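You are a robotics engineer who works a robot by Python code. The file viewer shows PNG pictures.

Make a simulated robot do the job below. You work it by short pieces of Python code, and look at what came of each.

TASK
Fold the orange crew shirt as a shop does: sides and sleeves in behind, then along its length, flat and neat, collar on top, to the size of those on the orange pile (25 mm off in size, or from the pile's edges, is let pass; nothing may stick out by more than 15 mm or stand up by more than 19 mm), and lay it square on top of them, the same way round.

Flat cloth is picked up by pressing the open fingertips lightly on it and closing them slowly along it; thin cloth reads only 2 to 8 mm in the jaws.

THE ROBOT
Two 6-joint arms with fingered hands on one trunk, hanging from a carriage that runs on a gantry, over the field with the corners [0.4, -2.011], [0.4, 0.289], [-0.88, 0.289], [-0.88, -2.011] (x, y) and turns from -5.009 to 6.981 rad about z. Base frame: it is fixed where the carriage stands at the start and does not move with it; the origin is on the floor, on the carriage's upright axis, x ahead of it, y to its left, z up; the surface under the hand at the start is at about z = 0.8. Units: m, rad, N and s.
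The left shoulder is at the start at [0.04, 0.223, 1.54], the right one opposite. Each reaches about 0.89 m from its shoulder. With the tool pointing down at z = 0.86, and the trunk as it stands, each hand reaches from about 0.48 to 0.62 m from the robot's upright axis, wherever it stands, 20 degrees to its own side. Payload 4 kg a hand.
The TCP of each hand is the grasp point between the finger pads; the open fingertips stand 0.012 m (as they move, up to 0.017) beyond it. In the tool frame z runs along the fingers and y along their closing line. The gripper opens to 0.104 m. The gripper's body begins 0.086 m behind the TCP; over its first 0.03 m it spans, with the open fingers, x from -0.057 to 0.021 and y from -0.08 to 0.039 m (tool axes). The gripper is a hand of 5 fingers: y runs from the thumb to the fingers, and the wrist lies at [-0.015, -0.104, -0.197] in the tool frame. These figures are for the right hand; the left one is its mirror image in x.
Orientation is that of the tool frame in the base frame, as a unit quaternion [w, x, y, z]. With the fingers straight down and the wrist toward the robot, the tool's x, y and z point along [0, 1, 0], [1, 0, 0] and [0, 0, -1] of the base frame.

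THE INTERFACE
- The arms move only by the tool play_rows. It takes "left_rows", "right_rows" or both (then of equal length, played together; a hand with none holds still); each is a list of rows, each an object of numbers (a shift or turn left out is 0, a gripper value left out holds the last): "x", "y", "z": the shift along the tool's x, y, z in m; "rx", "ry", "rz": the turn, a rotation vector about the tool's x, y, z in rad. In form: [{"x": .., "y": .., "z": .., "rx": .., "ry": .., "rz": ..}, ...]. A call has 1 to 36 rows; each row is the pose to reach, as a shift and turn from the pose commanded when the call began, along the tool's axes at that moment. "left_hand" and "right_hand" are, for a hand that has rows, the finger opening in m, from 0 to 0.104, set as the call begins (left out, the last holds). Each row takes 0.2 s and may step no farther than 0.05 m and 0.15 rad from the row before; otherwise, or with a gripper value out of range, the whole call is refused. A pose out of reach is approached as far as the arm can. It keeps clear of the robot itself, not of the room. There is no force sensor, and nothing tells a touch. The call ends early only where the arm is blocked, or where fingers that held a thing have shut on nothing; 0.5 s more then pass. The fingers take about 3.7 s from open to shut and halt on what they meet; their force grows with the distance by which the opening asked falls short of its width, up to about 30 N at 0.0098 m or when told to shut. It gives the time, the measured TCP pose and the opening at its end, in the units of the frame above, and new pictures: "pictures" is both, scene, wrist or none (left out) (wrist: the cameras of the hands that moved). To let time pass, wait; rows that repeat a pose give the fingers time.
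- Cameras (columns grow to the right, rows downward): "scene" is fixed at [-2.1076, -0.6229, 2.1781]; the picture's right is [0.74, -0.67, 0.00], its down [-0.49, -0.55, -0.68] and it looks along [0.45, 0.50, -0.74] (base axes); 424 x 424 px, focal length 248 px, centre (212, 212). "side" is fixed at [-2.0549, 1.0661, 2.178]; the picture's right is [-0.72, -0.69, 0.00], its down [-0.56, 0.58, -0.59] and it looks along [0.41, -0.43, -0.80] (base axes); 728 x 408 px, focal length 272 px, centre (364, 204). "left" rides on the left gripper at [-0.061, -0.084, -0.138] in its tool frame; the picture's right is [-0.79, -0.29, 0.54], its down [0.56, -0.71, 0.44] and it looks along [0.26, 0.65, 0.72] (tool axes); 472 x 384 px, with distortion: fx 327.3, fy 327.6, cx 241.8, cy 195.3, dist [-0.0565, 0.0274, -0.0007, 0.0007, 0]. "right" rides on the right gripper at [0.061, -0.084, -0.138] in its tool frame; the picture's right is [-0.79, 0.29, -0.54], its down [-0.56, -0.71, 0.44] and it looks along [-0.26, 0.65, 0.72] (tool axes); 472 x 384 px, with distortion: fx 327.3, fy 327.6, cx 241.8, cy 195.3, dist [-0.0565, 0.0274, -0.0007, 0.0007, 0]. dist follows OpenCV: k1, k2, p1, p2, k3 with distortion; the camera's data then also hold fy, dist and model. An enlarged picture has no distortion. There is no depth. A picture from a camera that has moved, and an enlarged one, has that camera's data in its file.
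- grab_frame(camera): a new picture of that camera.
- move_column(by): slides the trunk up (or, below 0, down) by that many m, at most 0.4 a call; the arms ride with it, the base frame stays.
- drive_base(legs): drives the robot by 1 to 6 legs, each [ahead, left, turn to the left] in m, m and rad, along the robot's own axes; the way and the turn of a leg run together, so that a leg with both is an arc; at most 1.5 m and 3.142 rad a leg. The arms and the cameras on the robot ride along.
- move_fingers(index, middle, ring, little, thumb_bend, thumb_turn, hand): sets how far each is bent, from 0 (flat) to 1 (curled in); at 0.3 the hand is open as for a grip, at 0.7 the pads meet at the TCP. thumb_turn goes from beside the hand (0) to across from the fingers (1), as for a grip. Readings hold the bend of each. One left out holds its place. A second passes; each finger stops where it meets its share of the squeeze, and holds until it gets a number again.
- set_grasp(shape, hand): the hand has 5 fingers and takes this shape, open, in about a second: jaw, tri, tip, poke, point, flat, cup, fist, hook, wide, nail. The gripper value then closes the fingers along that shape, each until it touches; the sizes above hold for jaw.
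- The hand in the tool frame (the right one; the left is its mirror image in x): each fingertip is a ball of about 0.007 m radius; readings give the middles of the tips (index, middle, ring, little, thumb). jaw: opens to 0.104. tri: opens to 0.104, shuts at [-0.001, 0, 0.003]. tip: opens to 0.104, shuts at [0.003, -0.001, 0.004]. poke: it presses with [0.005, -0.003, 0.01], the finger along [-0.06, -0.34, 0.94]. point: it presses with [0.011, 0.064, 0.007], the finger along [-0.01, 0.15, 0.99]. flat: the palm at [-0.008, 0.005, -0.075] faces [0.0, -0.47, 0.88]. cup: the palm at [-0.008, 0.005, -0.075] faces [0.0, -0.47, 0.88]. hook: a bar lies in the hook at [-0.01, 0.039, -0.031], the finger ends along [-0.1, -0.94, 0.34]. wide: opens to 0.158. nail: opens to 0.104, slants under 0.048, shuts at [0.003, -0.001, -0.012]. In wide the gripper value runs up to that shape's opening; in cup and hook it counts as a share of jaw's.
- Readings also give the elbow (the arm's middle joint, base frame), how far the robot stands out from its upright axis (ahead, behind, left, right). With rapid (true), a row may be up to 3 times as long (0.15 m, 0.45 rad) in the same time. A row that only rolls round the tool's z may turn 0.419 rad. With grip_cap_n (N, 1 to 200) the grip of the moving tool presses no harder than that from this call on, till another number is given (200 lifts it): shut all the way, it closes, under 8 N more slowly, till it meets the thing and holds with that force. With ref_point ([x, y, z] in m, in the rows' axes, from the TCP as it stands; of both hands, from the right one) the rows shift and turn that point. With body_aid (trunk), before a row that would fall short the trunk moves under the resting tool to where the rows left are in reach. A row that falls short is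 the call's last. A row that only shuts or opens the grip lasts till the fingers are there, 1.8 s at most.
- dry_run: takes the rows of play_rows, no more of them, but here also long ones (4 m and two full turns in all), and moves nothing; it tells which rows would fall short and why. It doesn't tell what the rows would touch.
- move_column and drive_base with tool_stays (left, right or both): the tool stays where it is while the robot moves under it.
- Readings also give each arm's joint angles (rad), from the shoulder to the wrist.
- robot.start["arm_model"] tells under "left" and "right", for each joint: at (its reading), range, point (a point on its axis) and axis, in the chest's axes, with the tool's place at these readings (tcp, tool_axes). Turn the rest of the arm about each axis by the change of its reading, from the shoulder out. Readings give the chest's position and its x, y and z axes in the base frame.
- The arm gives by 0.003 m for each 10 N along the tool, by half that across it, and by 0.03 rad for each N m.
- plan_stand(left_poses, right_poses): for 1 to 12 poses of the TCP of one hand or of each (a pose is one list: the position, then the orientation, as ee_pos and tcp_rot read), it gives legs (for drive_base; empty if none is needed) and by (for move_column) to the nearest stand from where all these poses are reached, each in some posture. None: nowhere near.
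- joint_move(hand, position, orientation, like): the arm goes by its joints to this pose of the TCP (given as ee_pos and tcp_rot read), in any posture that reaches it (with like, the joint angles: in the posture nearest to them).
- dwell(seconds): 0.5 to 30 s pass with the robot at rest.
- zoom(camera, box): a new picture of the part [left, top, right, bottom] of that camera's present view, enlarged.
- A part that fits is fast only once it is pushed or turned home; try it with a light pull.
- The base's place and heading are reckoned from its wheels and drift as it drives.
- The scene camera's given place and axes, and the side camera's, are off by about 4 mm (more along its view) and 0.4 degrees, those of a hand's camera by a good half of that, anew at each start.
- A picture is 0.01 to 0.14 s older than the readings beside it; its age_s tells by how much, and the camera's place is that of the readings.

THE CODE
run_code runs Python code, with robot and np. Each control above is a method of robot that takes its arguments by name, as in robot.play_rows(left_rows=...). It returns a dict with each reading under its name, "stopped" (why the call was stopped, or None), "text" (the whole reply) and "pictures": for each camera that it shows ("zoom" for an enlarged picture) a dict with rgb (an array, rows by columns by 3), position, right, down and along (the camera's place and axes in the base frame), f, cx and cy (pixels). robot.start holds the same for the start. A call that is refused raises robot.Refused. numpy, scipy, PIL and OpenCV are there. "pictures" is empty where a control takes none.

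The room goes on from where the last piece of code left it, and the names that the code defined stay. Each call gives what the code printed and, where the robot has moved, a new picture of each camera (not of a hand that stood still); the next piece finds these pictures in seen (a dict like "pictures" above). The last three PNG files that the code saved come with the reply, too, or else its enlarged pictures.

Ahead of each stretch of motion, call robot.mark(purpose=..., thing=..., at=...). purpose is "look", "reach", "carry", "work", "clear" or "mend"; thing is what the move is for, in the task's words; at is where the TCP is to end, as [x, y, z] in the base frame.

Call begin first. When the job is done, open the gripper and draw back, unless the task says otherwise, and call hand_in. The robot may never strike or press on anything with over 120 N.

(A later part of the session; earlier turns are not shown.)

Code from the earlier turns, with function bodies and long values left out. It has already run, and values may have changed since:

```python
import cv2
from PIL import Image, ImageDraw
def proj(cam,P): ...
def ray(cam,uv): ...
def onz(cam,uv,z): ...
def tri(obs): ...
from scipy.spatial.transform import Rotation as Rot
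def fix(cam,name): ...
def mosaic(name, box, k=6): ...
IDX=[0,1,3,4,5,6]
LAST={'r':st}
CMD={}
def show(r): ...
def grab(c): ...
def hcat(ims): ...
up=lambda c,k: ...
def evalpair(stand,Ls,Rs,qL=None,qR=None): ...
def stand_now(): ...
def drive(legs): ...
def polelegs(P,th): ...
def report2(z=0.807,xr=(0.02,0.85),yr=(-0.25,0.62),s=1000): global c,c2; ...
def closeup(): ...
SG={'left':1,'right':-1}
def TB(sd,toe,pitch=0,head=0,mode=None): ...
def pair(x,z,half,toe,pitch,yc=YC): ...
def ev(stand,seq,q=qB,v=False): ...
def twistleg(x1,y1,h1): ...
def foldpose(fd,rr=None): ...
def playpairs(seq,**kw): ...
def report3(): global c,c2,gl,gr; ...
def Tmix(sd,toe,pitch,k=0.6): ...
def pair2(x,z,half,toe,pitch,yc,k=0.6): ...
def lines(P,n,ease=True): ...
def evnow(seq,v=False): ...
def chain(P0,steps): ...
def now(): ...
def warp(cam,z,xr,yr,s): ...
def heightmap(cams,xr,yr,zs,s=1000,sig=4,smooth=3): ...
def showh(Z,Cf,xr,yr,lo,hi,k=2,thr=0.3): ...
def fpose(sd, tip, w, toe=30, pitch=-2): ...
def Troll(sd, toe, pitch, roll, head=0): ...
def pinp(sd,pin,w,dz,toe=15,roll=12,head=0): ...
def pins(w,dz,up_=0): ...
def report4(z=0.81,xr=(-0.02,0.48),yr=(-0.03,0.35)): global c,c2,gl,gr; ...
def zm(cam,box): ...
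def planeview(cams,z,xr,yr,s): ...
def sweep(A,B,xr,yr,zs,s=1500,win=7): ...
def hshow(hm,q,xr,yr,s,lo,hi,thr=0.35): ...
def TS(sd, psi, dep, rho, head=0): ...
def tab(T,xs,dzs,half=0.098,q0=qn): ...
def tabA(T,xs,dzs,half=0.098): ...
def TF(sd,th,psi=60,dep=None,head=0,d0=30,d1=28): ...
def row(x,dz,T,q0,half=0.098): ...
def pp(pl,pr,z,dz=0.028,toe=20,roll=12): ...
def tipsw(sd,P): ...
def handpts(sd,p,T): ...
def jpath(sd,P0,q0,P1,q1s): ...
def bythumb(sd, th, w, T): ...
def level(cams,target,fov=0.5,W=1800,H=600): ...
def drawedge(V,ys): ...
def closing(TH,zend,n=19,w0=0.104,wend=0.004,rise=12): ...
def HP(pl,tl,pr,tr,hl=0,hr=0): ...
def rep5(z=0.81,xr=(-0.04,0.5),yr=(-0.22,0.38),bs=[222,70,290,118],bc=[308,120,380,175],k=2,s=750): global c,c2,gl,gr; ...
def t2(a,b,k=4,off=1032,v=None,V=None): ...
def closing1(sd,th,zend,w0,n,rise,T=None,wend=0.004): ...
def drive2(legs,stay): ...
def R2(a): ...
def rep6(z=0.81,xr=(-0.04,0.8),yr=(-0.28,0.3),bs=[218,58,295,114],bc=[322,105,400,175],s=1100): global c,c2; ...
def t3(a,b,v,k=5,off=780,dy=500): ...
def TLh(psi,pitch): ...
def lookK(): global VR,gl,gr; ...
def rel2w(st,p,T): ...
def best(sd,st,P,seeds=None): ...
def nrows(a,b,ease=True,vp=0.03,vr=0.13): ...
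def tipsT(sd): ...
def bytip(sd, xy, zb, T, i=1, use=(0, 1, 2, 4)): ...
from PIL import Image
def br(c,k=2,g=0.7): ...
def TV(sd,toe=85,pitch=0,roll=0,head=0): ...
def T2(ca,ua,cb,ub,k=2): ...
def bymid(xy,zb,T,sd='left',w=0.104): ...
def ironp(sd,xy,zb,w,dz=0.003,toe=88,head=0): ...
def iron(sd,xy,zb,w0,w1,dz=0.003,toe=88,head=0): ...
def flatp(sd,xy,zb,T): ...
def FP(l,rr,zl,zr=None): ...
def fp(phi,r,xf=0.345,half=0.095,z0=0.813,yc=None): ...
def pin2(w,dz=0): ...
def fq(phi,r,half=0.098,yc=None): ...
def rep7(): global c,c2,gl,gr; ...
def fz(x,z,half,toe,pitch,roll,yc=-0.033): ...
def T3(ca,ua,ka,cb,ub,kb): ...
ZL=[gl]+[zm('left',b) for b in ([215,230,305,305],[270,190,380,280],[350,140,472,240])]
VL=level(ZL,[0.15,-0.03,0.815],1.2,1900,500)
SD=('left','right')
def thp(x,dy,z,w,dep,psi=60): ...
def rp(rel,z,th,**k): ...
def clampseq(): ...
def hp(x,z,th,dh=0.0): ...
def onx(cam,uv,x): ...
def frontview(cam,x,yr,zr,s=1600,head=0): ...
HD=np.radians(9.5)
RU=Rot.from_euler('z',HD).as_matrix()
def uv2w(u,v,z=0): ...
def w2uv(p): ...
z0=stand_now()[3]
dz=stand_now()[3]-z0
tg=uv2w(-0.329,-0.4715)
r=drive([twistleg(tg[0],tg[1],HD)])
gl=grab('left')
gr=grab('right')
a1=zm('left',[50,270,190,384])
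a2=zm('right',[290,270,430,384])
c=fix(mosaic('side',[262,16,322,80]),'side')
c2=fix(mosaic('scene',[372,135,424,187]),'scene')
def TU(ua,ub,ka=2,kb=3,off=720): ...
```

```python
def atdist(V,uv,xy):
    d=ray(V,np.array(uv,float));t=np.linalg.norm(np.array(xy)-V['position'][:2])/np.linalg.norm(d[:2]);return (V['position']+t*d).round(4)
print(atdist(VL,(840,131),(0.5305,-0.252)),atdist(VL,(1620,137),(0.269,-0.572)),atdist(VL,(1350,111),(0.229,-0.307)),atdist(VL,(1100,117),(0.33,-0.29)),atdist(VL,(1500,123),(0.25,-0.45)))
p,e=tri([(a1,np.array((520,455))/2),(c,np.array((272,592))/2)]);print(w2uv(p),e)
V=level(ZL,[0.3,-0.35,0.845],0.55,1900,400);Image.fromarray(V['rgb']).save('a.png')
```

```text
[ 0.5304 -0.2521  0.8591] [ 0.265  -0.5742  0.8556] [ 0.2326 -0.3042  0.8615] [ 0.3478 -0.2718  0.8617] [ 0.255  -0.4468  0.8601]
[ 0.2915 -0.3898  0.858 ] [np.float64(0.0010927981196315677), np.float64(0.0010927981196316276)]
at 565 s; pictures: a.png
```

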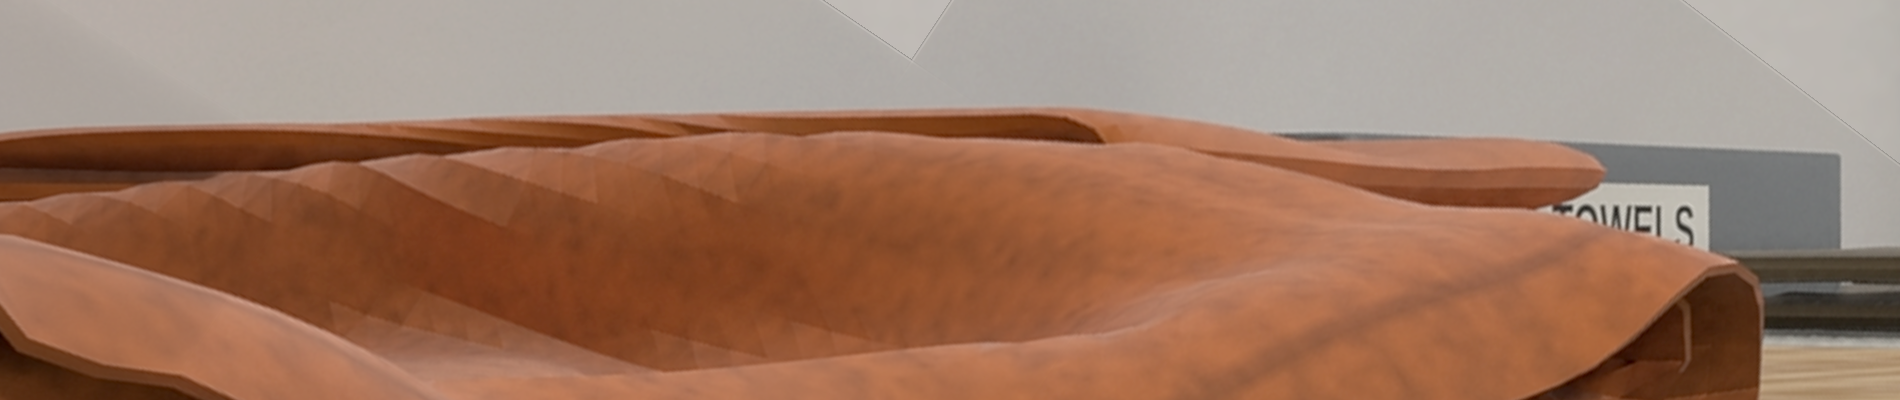

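```python
VC=-0.474;HL=0.1033
def lp(u,z,th,d1=26,dv=0.0,du=0.0,psi=60):return [(uv2w(u+SG[sd]*du,VC+SG[sd]*(HL+dv),z),TF(sd,th,head=9.5,d1=d1,psi=psi)) for sd in SD]
p1=chain(now(),[(lp(0.171,1.15,92),3,False),(lp(0.195,1.123,98),2,False),(lp(0.24,1.097,106),3,False),(lp(0.29,1.066,114),3,False),(lp(0.335,1.026,122),4,True)])
oL,oR=evnow(p1);print([round(o[2],2) for o in oL])
for ub in (-0.09,-0.07,-0.05):
    b=uv2w(ub,VC);st=(b[0],b[1],HD,stand_now()[3]);s0=np.array(stand_now())
    qL,qR=oL[-1][3],oR[-1][3];es=[]
    for s in np.linspace(0.1,1,10):
        e,a_,b_=evalpair(tuple(s0+(np.array(st)-s0)*s),[p1[-1][0]],[p1[-1][1]],qL,qR);qL,qR=a_[0][3],b_[0][3];es.append(e)
    p2=chain(p1[-1],[(lp(0.385,0.972,136),4,False),(lp(0.425,0.92,153),4,False),(lp(0.445,0.892,164),3,False),(lp(0.458,0.883,168),3,True)])
    e,a_,b_=evalpair(st,[s[0] for s in p2],[s[1] for s in p2],qL,qR)
    print(ub,np.array(es).max(0)[0].round(4),np.array(es).min(0).round(3),np.round(e,3),'elbow',a_[-1][4].round(2),qL[IDX].round(2))
```

```text
err 0.0000 margin 0.19 sv 0.094 clear 0.135
[np.float64(0.09), np.float64(0.09), np.float64(0.09), np.float64(0.1), np.float64(0.11), np.float64(0.11), np.float64(0.12), np.float64(0.12), np.float64(0.13), np.float64(0.13), np.float64(0.13), np.float64(0.13), np.float64(0.13), np.float64(0.12), np.float64(0.12)]
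-0.09 0.0 [0.    0.07  0.087 0.135] [0.    0.058 0.092 0.133] elbow [ 0.2  -0.26  1.11] [-0.05 -0.12  2.25  0.49 -1.61  0.87]
-0.07 0.0 [0.    0.059 0.081 0.135] [0.    0.047 0.088 0.133] elbow [ 0.2  -0.26  1.09] [-0.11 -0.13  2.31  0.48 -1.62  0.86]
-0.05 0.0 [0.    0.047 0.076 0.135] [0.    0.035 0.082 0.133] elbow [ 0.2  -0.26  1.08] [-0.17 -0.14  2.37  0.48 -1.62  0.85]
at 565 s; pictures: none, as the robot has not moved
```

```python
p1=chain(now(),[(lp(0.171,1.15,92),4,False),(lp(0.195,1.123,98),3,False),(lp(0.24,1.097,106),4,True)])
oL,oR=evnow(p1);assert min(o[2] for o in oL+oR)>0.04 and max(o[0] for o in oL+oR)<0.001
robot.mark(purpose='carry',thing='orange crew shirt, onto the orange pile',at=lp(0.458,0.883,168)[0][0].tolist())
r=playpairs(p1)
def rep8():
    global gl,gr,c,c2
    gl=grab('left');gr=grab('right');c=fix(mosaic('side',[256,24,316,80]),'side');c2=fix(mosaic('scene',[372,135,424,187]),'scene')
    hcat([br(gl),br(gr)]).save('a.png');hcat([up(c,2),up(c2,3)]).save('b.png')
rep8()
```

```text
err 0.0000 margin 0.19 sv 0.093 clear 0.136
t 567.9 stopped None chest [-0.2467, -0.5239, 1.3813] base [-0.2465, -0.5258, 0.164]
  left [ 0.2972 -0.3262  1.0967] dev [-0.7 -0.2 -0.3] rot [ 0.004 -0.004 -0.001] w 0.0 bend [0.68, 0.69, 0.71, 0.72, 0.69, 1.0] tipz [1.0911 1.0777 1.0666 1.0602 1.0887]
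  right [ 0.3327 -0.5288  1.0964] dev [ 0.7  1.  -0.6] rot [-0.007  0.    -0.007] w 0.0 bend [0.69, 0.7, 0.71, 0.72, 0.67, 1.0] tipz [1.0912 1.0769 1.0674 1.0598 1.0875]
at 568 s; pictures: scene, right, left, side, a.png, b.png
```

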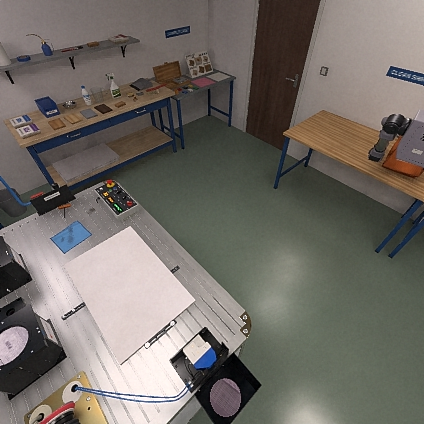

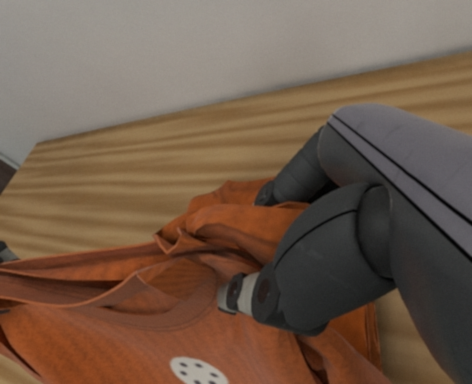

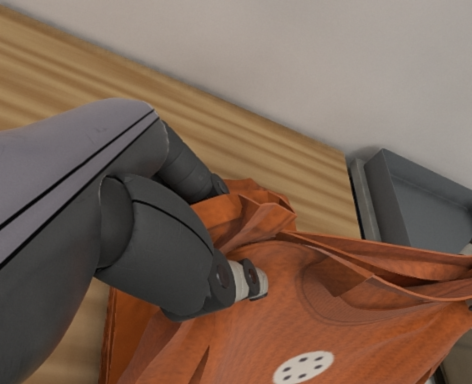

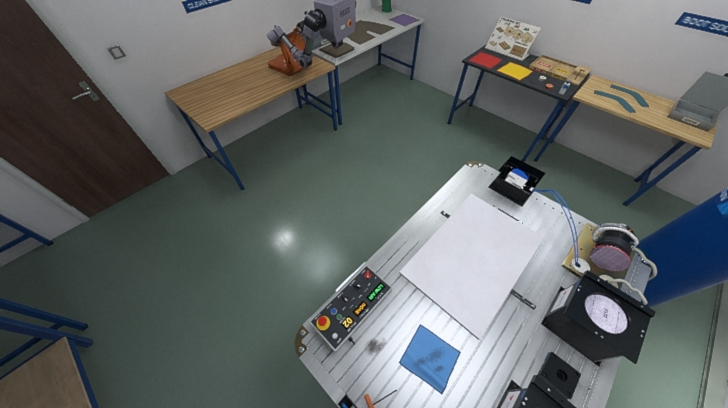

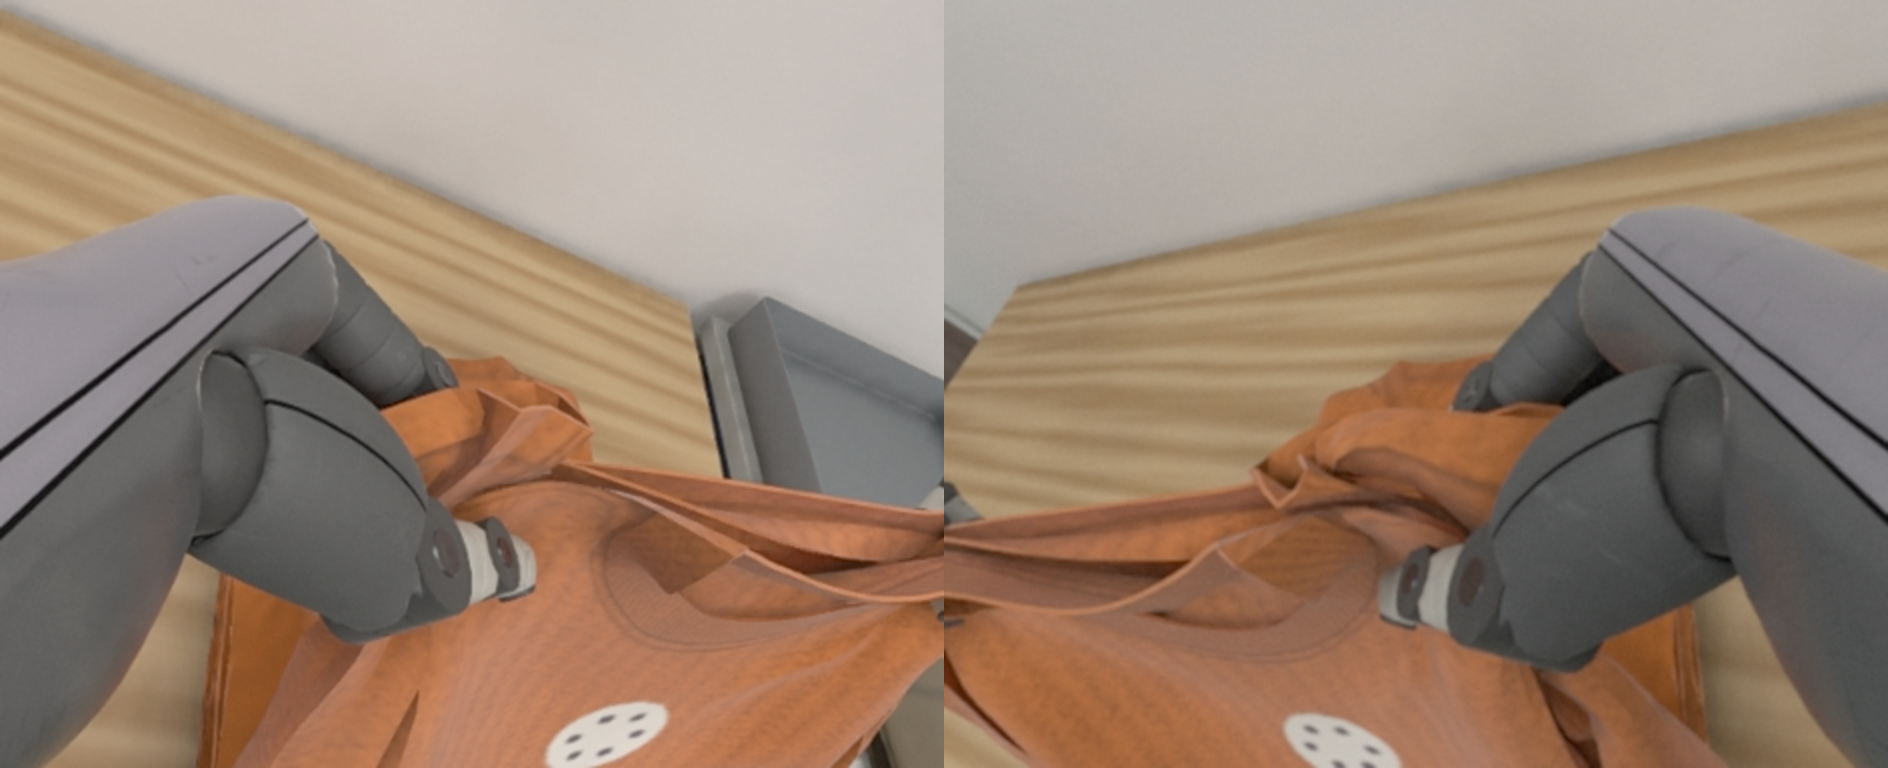

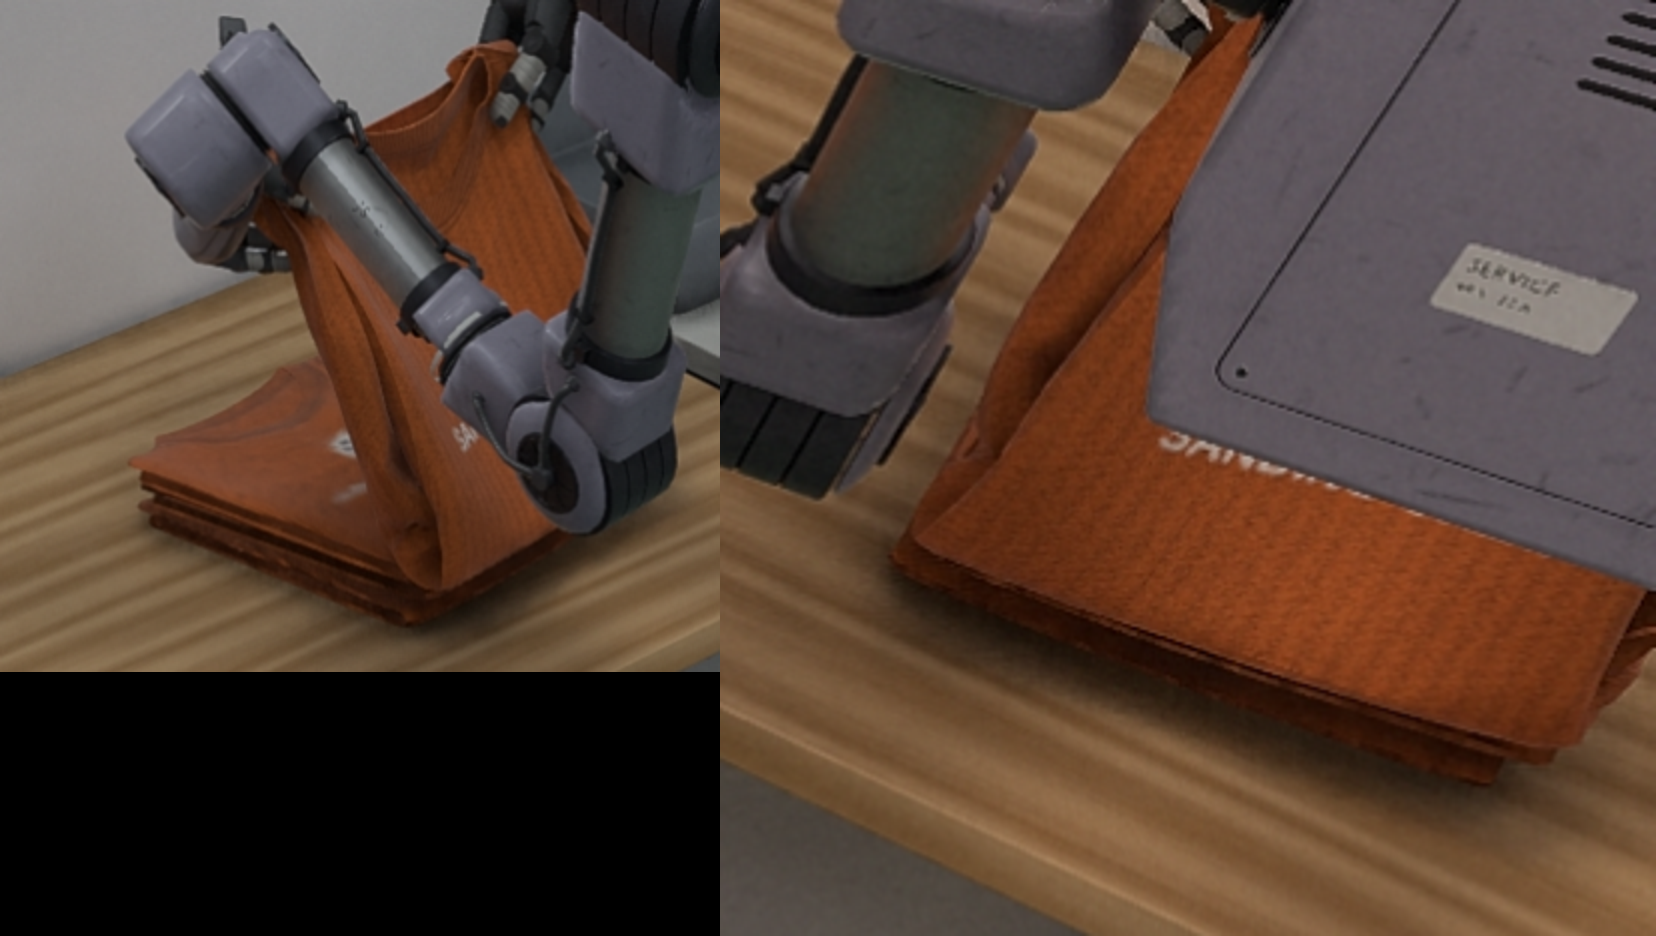

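```python
print('packet BL',TU((440,586),(912,540)))
def TW(ca,ua,ka,cb,ub,kb):
    p,e=tri([(ca,np.array(ua)/ka),(cb,np.array(ub)/kb)]);return w2uv(p).round(4),np.round(e,4)
print('R tip',TW(gl,(500,357),2,c,(277,368),2));print('L tip',TW(gr,(1400-944,362),2,c,(157,437),2))
print('L sh',TW(gr,(1322-944,408),2,c,(128,464),2))
print([w2uv(onz(c2,(np.array(u)-[720,0])/3,0.858)).round(3) for u in((912,542),(1250,660),(1580,745))])
```

```text
packet BL (array([ 0.1376, -0.3377,  0.8487]), array([0.002, 0.002]))
R tip (array([ 0.5184, -0.5404,  0.8436]), array([0.0002, 0.0002]))
L tip (array([ 0.5201, -0.3994,  0.8404]), array([0.0003, 0.0003]))
L sh (array([ 0.4775, -0.3331,  0.8546]), array([0.0023, 0.0023]))
[array([ 0.116, -0.337,  0.858]), array([ 0.116, -0.485,  0.858]), array([ 0.141, -0.618,  0.858])]
at 568 s; pictures: none, as the robot has not moved
```

```python
p1=chain(now(),[(lp(0.287,1.064,114),3,False),(lp(0.332,1.022,123),4,True)])
oL,oR=evnow(p1);assert min(o[2] for o in oL+oR)>0.04 and max(o[0] for o in oL+oR)<0.001
r=playpairs(p1)
keep=now()
b=uv2w(-0.09,VC)
r=drive2([twistleg(b[0],b[1],HD)],'both')
print([(CMD[sd][0]-keep[i][0]).round(4) for i,sd in enumerate(SD)])
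p2=chain(now(),[(lp(0.378,0.972,137),4,False),(lp(0.412,0.93,152),4,True)])
oL,oR=evnow(p2);assert min(o[2] for o in oL+oR)>0.04 and max(o[0] for o in oL+oR)<0.001 and min(o[1] for o in oL+oR)>0.02
r=playpairs(p2)
rep8()
```

```text
err 0.0000 margin 0.19 sv 0.116 clear 0.135
t 570.0 stopped None chest [-0.2468, -0.524, 1.3814] base [-0.2466, -0.5258, 0.164]
  left [ 0.3881 -0.3112  1.0217] dev [-0.5 -0.4 -0.3] rot [ 0.01  -0.008 -0.002] w 0.0 bend [0.68, 0.69, 0.71, 0.72, 0.69, 1.0] tipz [1.0145 1.0023 0.9943 0.9898 1.0155]
  right [ 0.4231 -0.5146  1.0216] dev [ 0.4 -0.  -0.4] rot [-0.     0.004 -0.003] w 0.0 bend [0.69, 0.7, 0.71, 0.72, 0.67, 1.0] tipz [1.0155 1.0018 0.9935 0.9896 1.0158]
t 576.2 stopped None chest [-0.0089, -0.482, 1.3813] base [-0.0098, -0.4806, 0.165]
  left [ 0.3899 -0.3112  1.0219] dev [ 1.3 -0.4 -0.1] rot [ 0.003 -0.002 -0.002] w 0.0 bend [0.68, 0.69, 0.71, 0.72, 0.69, 1.0] tipz [1.0147 1.0025 0.9945 0.99   1.0158]
  right [ 0.4248 -0.515   1.0215] dev [ 2.1 -0.4 -0.5] rot [-0.002  0.004 -0.006] w 0.0 bend [0.69, 0.7, 0.71, 0.72, 0.67, 1.0] tipz [1.0154 1.0017 0.9934 0.9895 1.0157]
[array([ 0.0013, -0.0004, -0.0001]), array([ 0.0021, -0.0004, -0.0005])]
err 0.0000 margin 0.05 sv 0.094 clear 0.133
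t 579.2 stopped None chest [-0.0091, -0.482, 1.3814] base [-0.0098, -0.4806, 0.165]
  left [ 0.467  -0.2981  0.9301] dev [-0.5 -0.5  0.1] rot [-0.005  0.001  0.001] w 0.0 bend [0.68, 0.7, 0.71, 0.72, 0.69, 1.0] tipz [0.9198 0.9119 0.9111 0.9115 0.9282]
  right [ 0.5009 -0.5014  0.9302] dev [-0.7 -0.   0.2] rot [-0.002  0.001  0.003] w 0.0 bend [0.7, 0.7, 0.71, 0.72, 0.68, 1.0] tipz [0.9213 0.9119 0.9091 0.9119 0.9299]
at 582 s; pictures: scene, right, left, side, a.png, b.png
```

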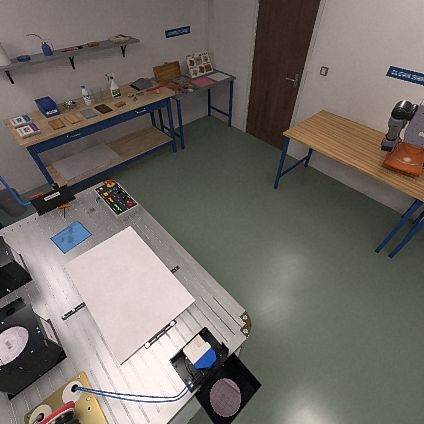

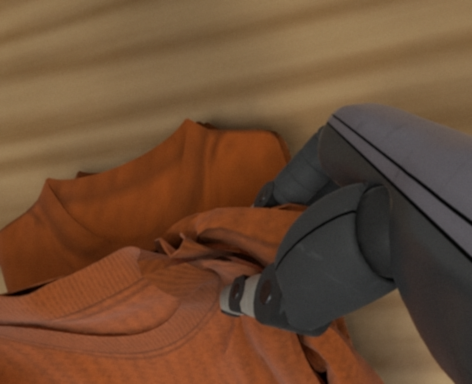

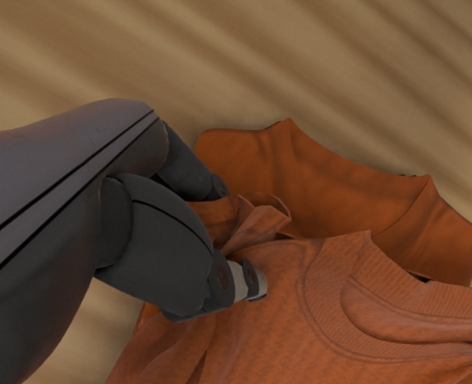

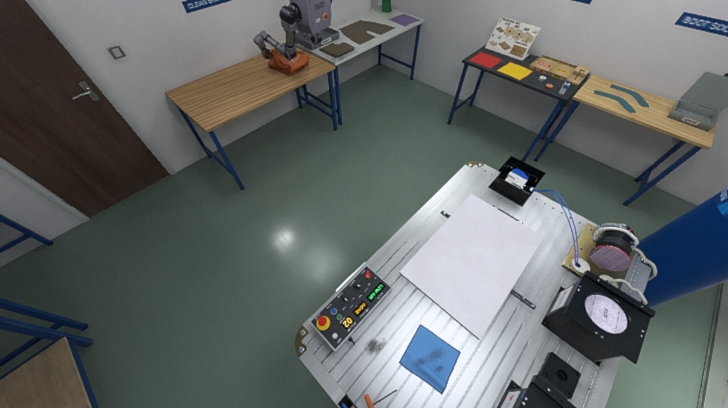

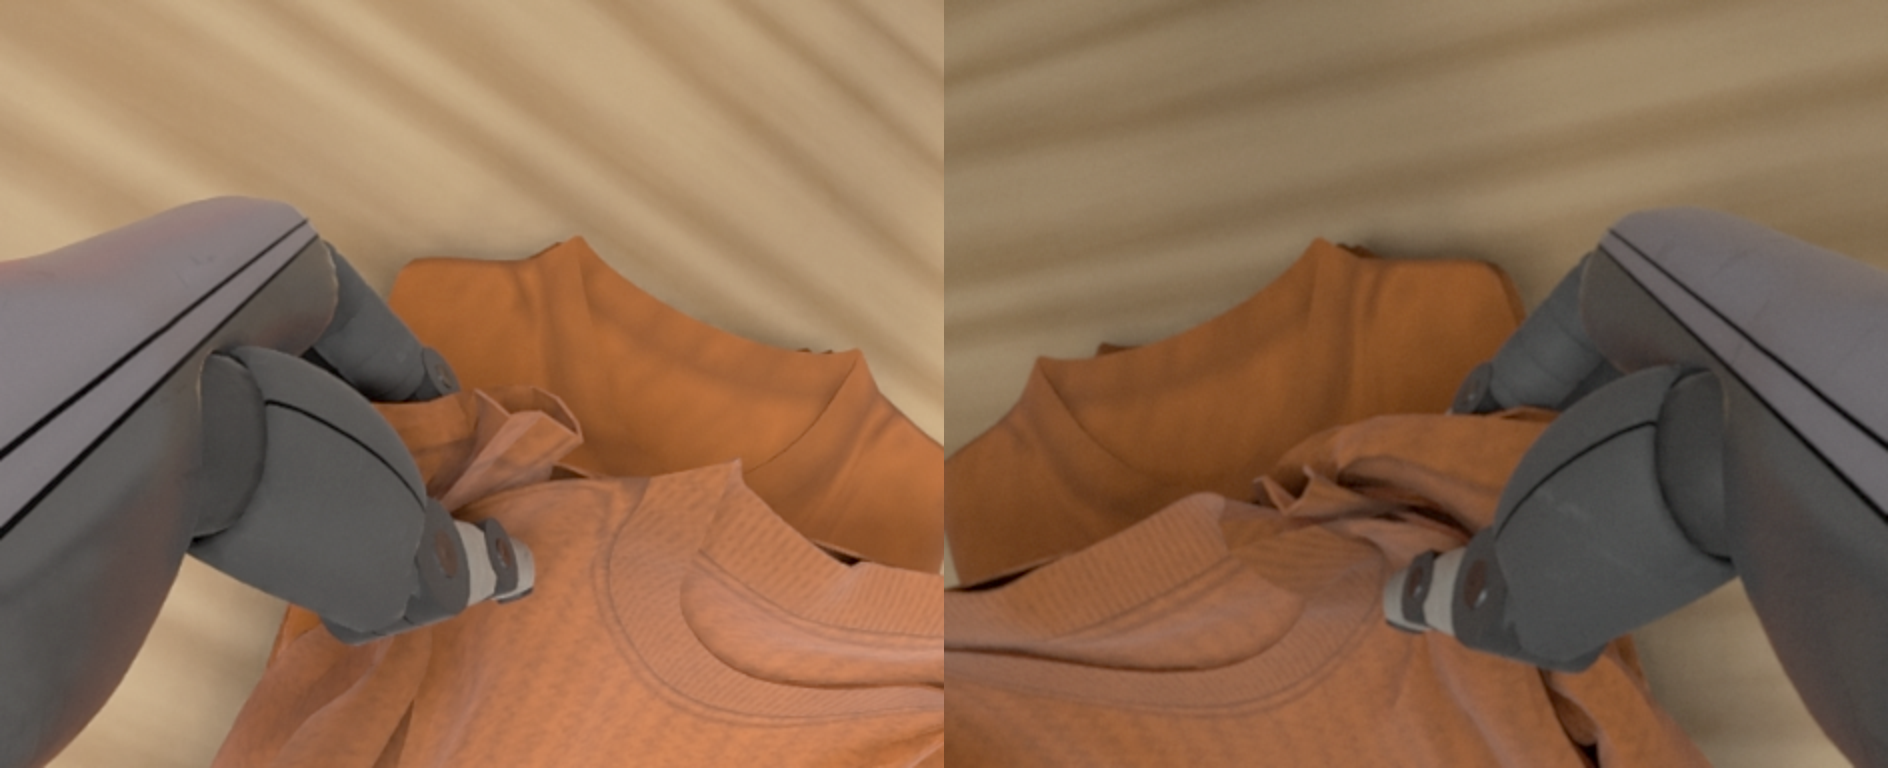

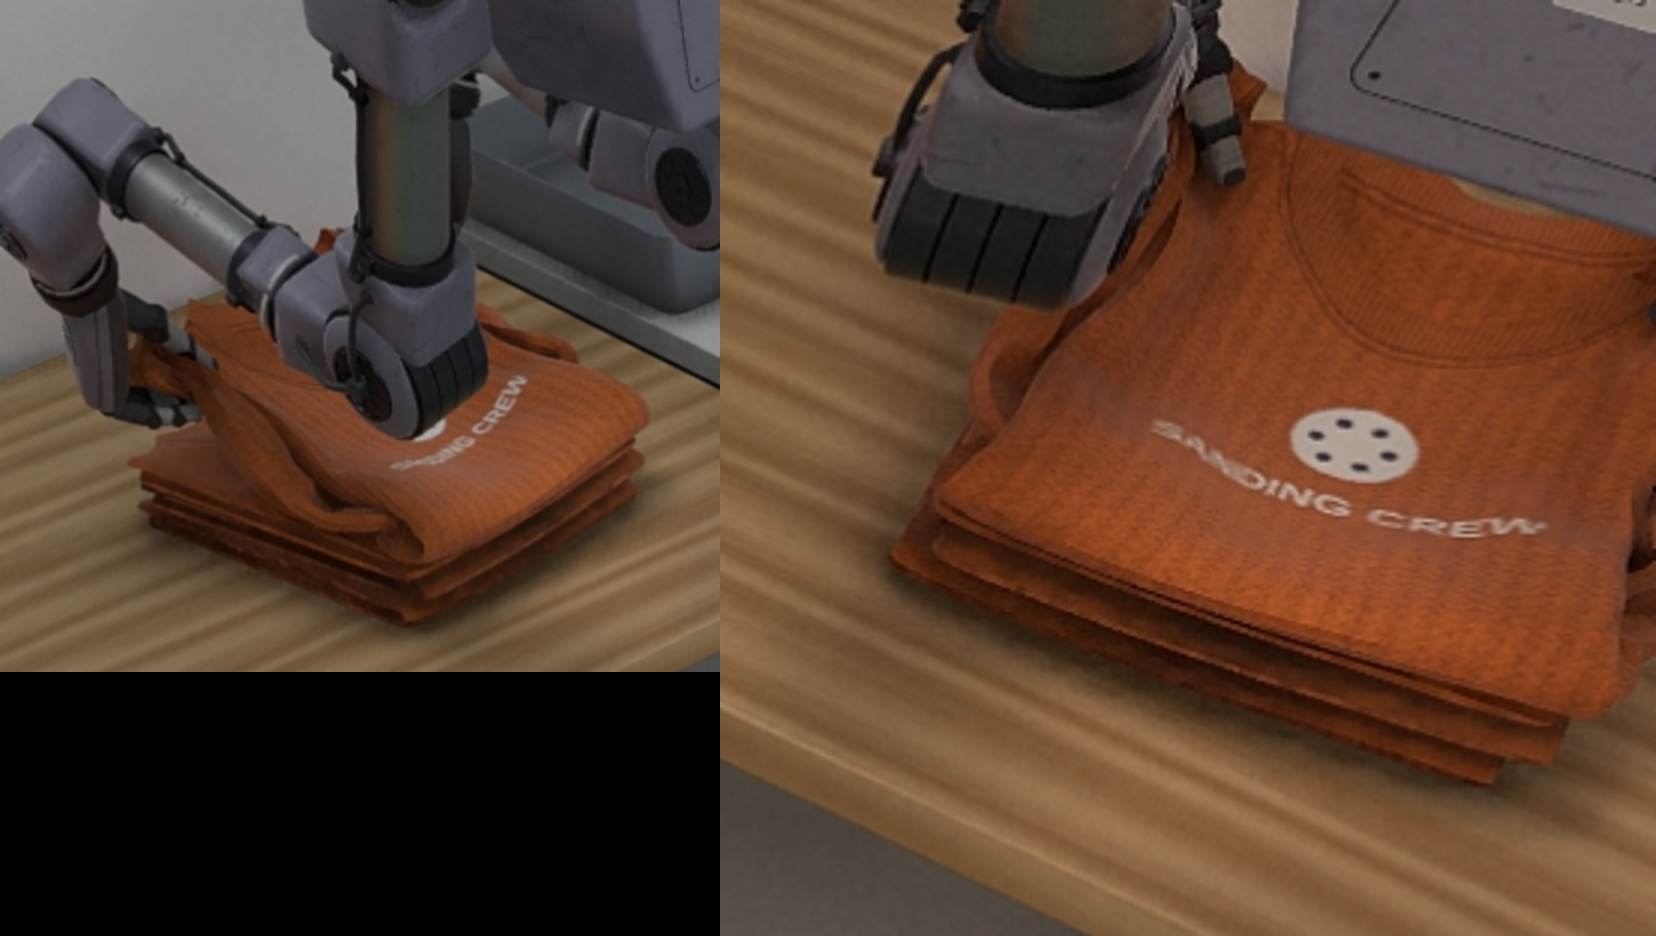

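```python
print('BL',TU((425,558),(936,497)));print('BR',TU((648,412),(1608,705)))
print('L bulge',TU((318,522),(975,405)))
print('pile tips',TW(gl,(580,237),2,gr,(1040-944,357),2),TW(gl,(858,350),2,gr,(1322-944,239),2))
print('my tips',TW(gl,(740,461),2,c,(192,300),2))
def topuv(cam,z,ur=(0.1,0.6),vr=(-0.70,-0.25),s=1900,grid=0.05):
    H=int((ur[1]-ur[0])*s);W=int((vr[1]-vr[0])*s)
    U=ur[1]-(np.arange(H)+.5)/s;V=vr[1]-(np.arange(W)+.5)/s
    P=np.stack(list(np.meshgrid(U,V,indexing='ij'))+[np.full((H,W),z)],-1)@RU.T
    uv,dep=proj(cam,P);uv[dep<0.02]=-100
    if cam.get('dist') is not None:
        d=P-cam['position'];rr=np.hypot(d@cam['right'],d@cam['down'])/np.maximum(dep,1e-6);uv[rr>1.2]=-100
    im=cv2.remap(cam['rgb'],(uv[...,0]-.5).astype('f4'),(uv[...,1]-.5).astype('f4'),cv2.INTER_CUBIC)
    im=Image.fromarray((255*(im/255.)**0.8).astype('u1'));D=ImageDraw.Draw(im,'RGBA')
    for u in np.arange(np.ceil(ur[0]/grid)*grid,ur[1],grid):y=(ur[1]-u)*s;D.line([0,y,W,y],fill=(0,255,255,50));D.text((2,y),'%.2f'%u,fill=(255,255,0))
    for v in np.arange(np.ceil(vr[0]/grid)*grid,vr[1],grid):x=(vr[1]-v)*s;D.line([x,0,x,H],fill=(0,255,255,50));D.text((x+2,2),'%.2f'%v,fill=(255,255,0))
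    D.rectangle([(vr[1]+0.337)*s,(ur[1]-0.52)*s,(vr[1]+0.610)*s,(ur[1]-0.165)*s],outline=(0,255,0,160))
    return im
hcat([topuv(g,0.875) for g in(c,c2)]).save('t.png')
hcat([topuv(g,0.875) for g in(gl,gr)]).save('u.png')
```

```text
BL (array([ 0.1472, -0.337 ,  0.8685]), array([0.0021, 0.0021]))
BR (array([ 0.1618, -0.6196,  0.869 ]), array([0.0003, 0.0003]))
L bulge (array([ 0.2589, -0.3337,  0.863 ]), array([0.006, 0.006]))
pile tips (array([ 0.5195, -0.3974,  0.8389]), array([0.0002, 0.0002])) (array([ 0.5216, -0.5465,  0.8356]), array([0.0002, 0.0002]))
my tips (array([ 0.4455, -0.4117,  0.9633]), array([0.0006, 0.0006]))
at 582 s; pictures: t.png, u.png
```

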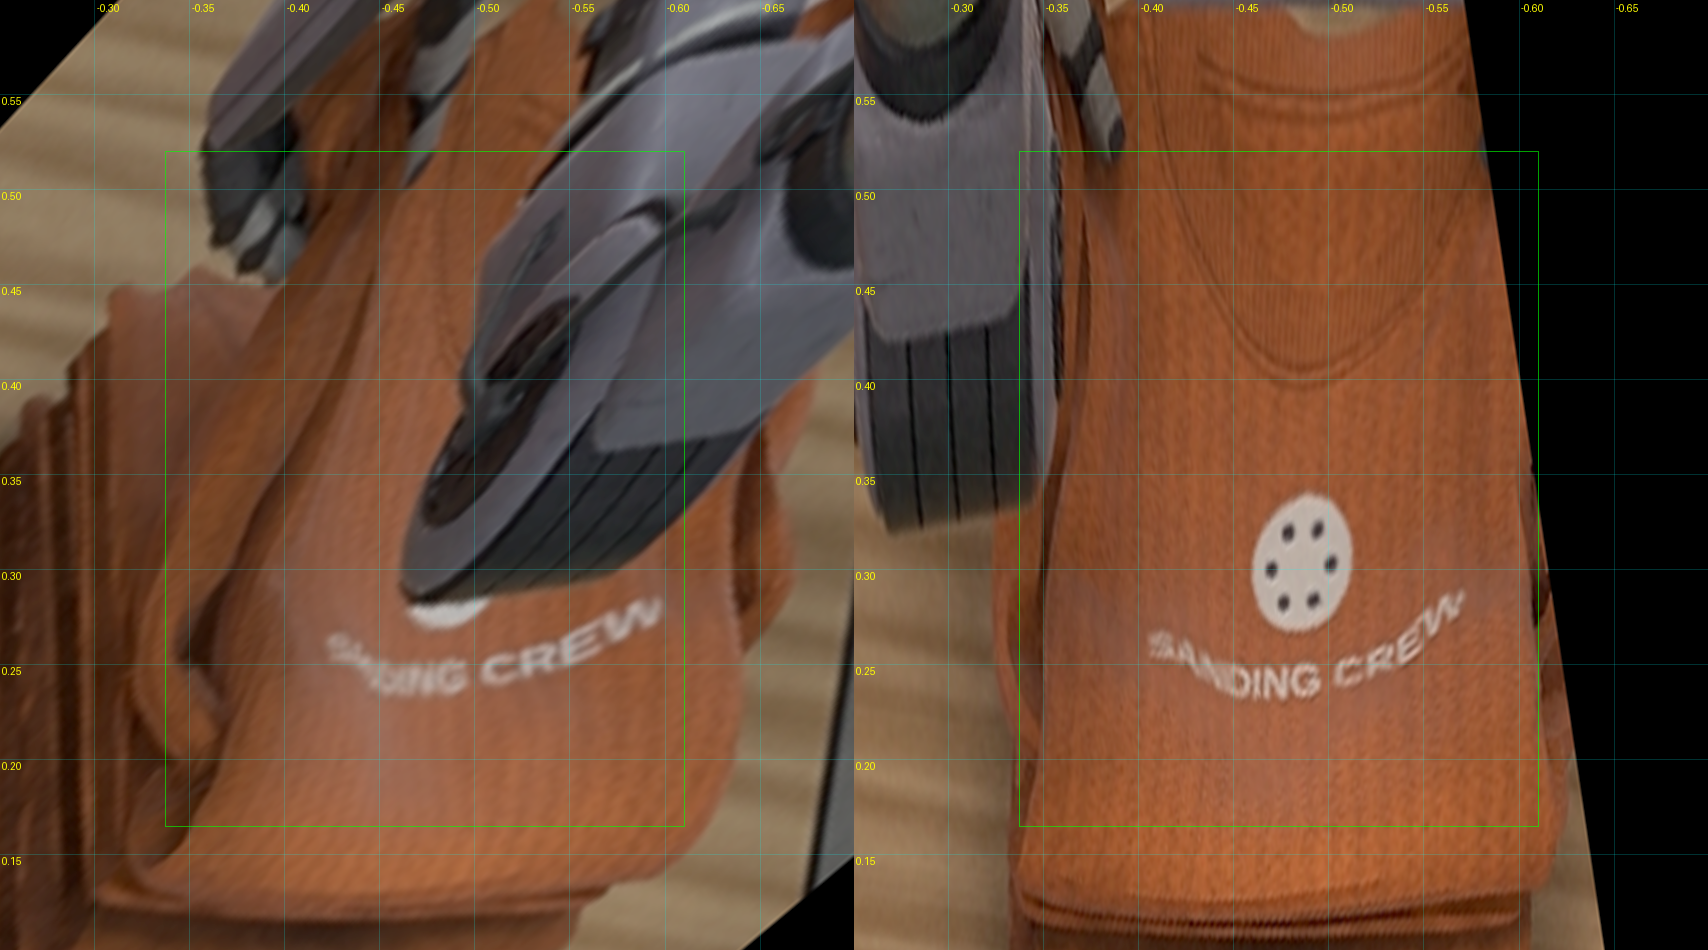

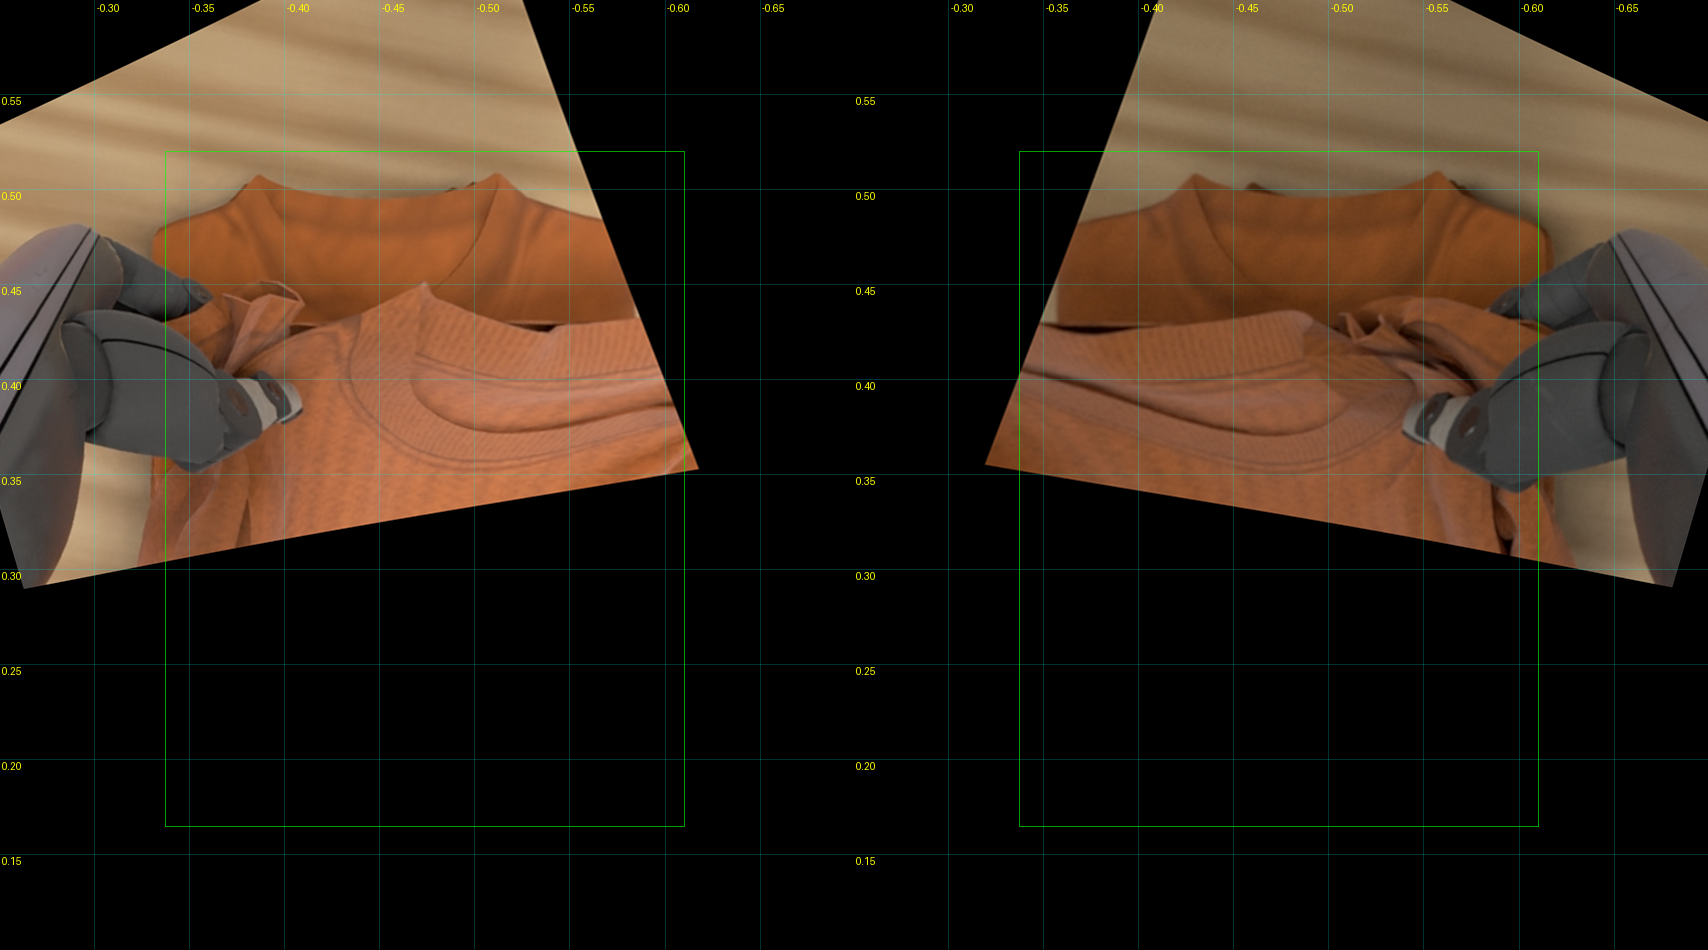

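```python
VC=-0.473
p3=chain(now(),[(lp(0.438,0.903,161,du=0.001),3,False),(lp(0.460,0.886,168,du=0.003),5,True)])
oL,oR=evnow(p3);assert min(o[2] for o in oL+oR)>0.04 and max(o[0] for o in oL+oR)<0.001 and min(o[1] for o in oL+oR)>0.02
r=playpairs(p3)
rep8();hcat([topuv(g,0.875) for g in(c,c2)]).save('t.png')
```

```text
err 0.0000 margin 0.07 sv 0.090 clear 0.133
t 584.4 stopped None chest [-0.009, -0.482, 1.3814] base [-0.0097, -0.4806, 0.165]
  left [ 0.5168 -0.2885  0.886 ] dev [-0.9 -0.3  0. ] rot [ 0.002 -0.    -0.002] w 0.0 bend [0.68, 0.7, 0.71, 0.72, 0.69, 1.0] tipz [0.8741 0.8696 0.8731 0.8765 0.8862]
  right [ 0.5458 -0.4925  0.8862] dev [-0.   0.5  0.2] rot [-0.003 -0.     0.   ] w 0.0 bend [0.7, 0.7, 0.71, 0.72, 0.68, 1.0] tipz [0.8758 0.8698 0.8705 0.8771 0.8898]
at 587 s; pictures: scene, right, left, side, a.png, b.png, t.png
```

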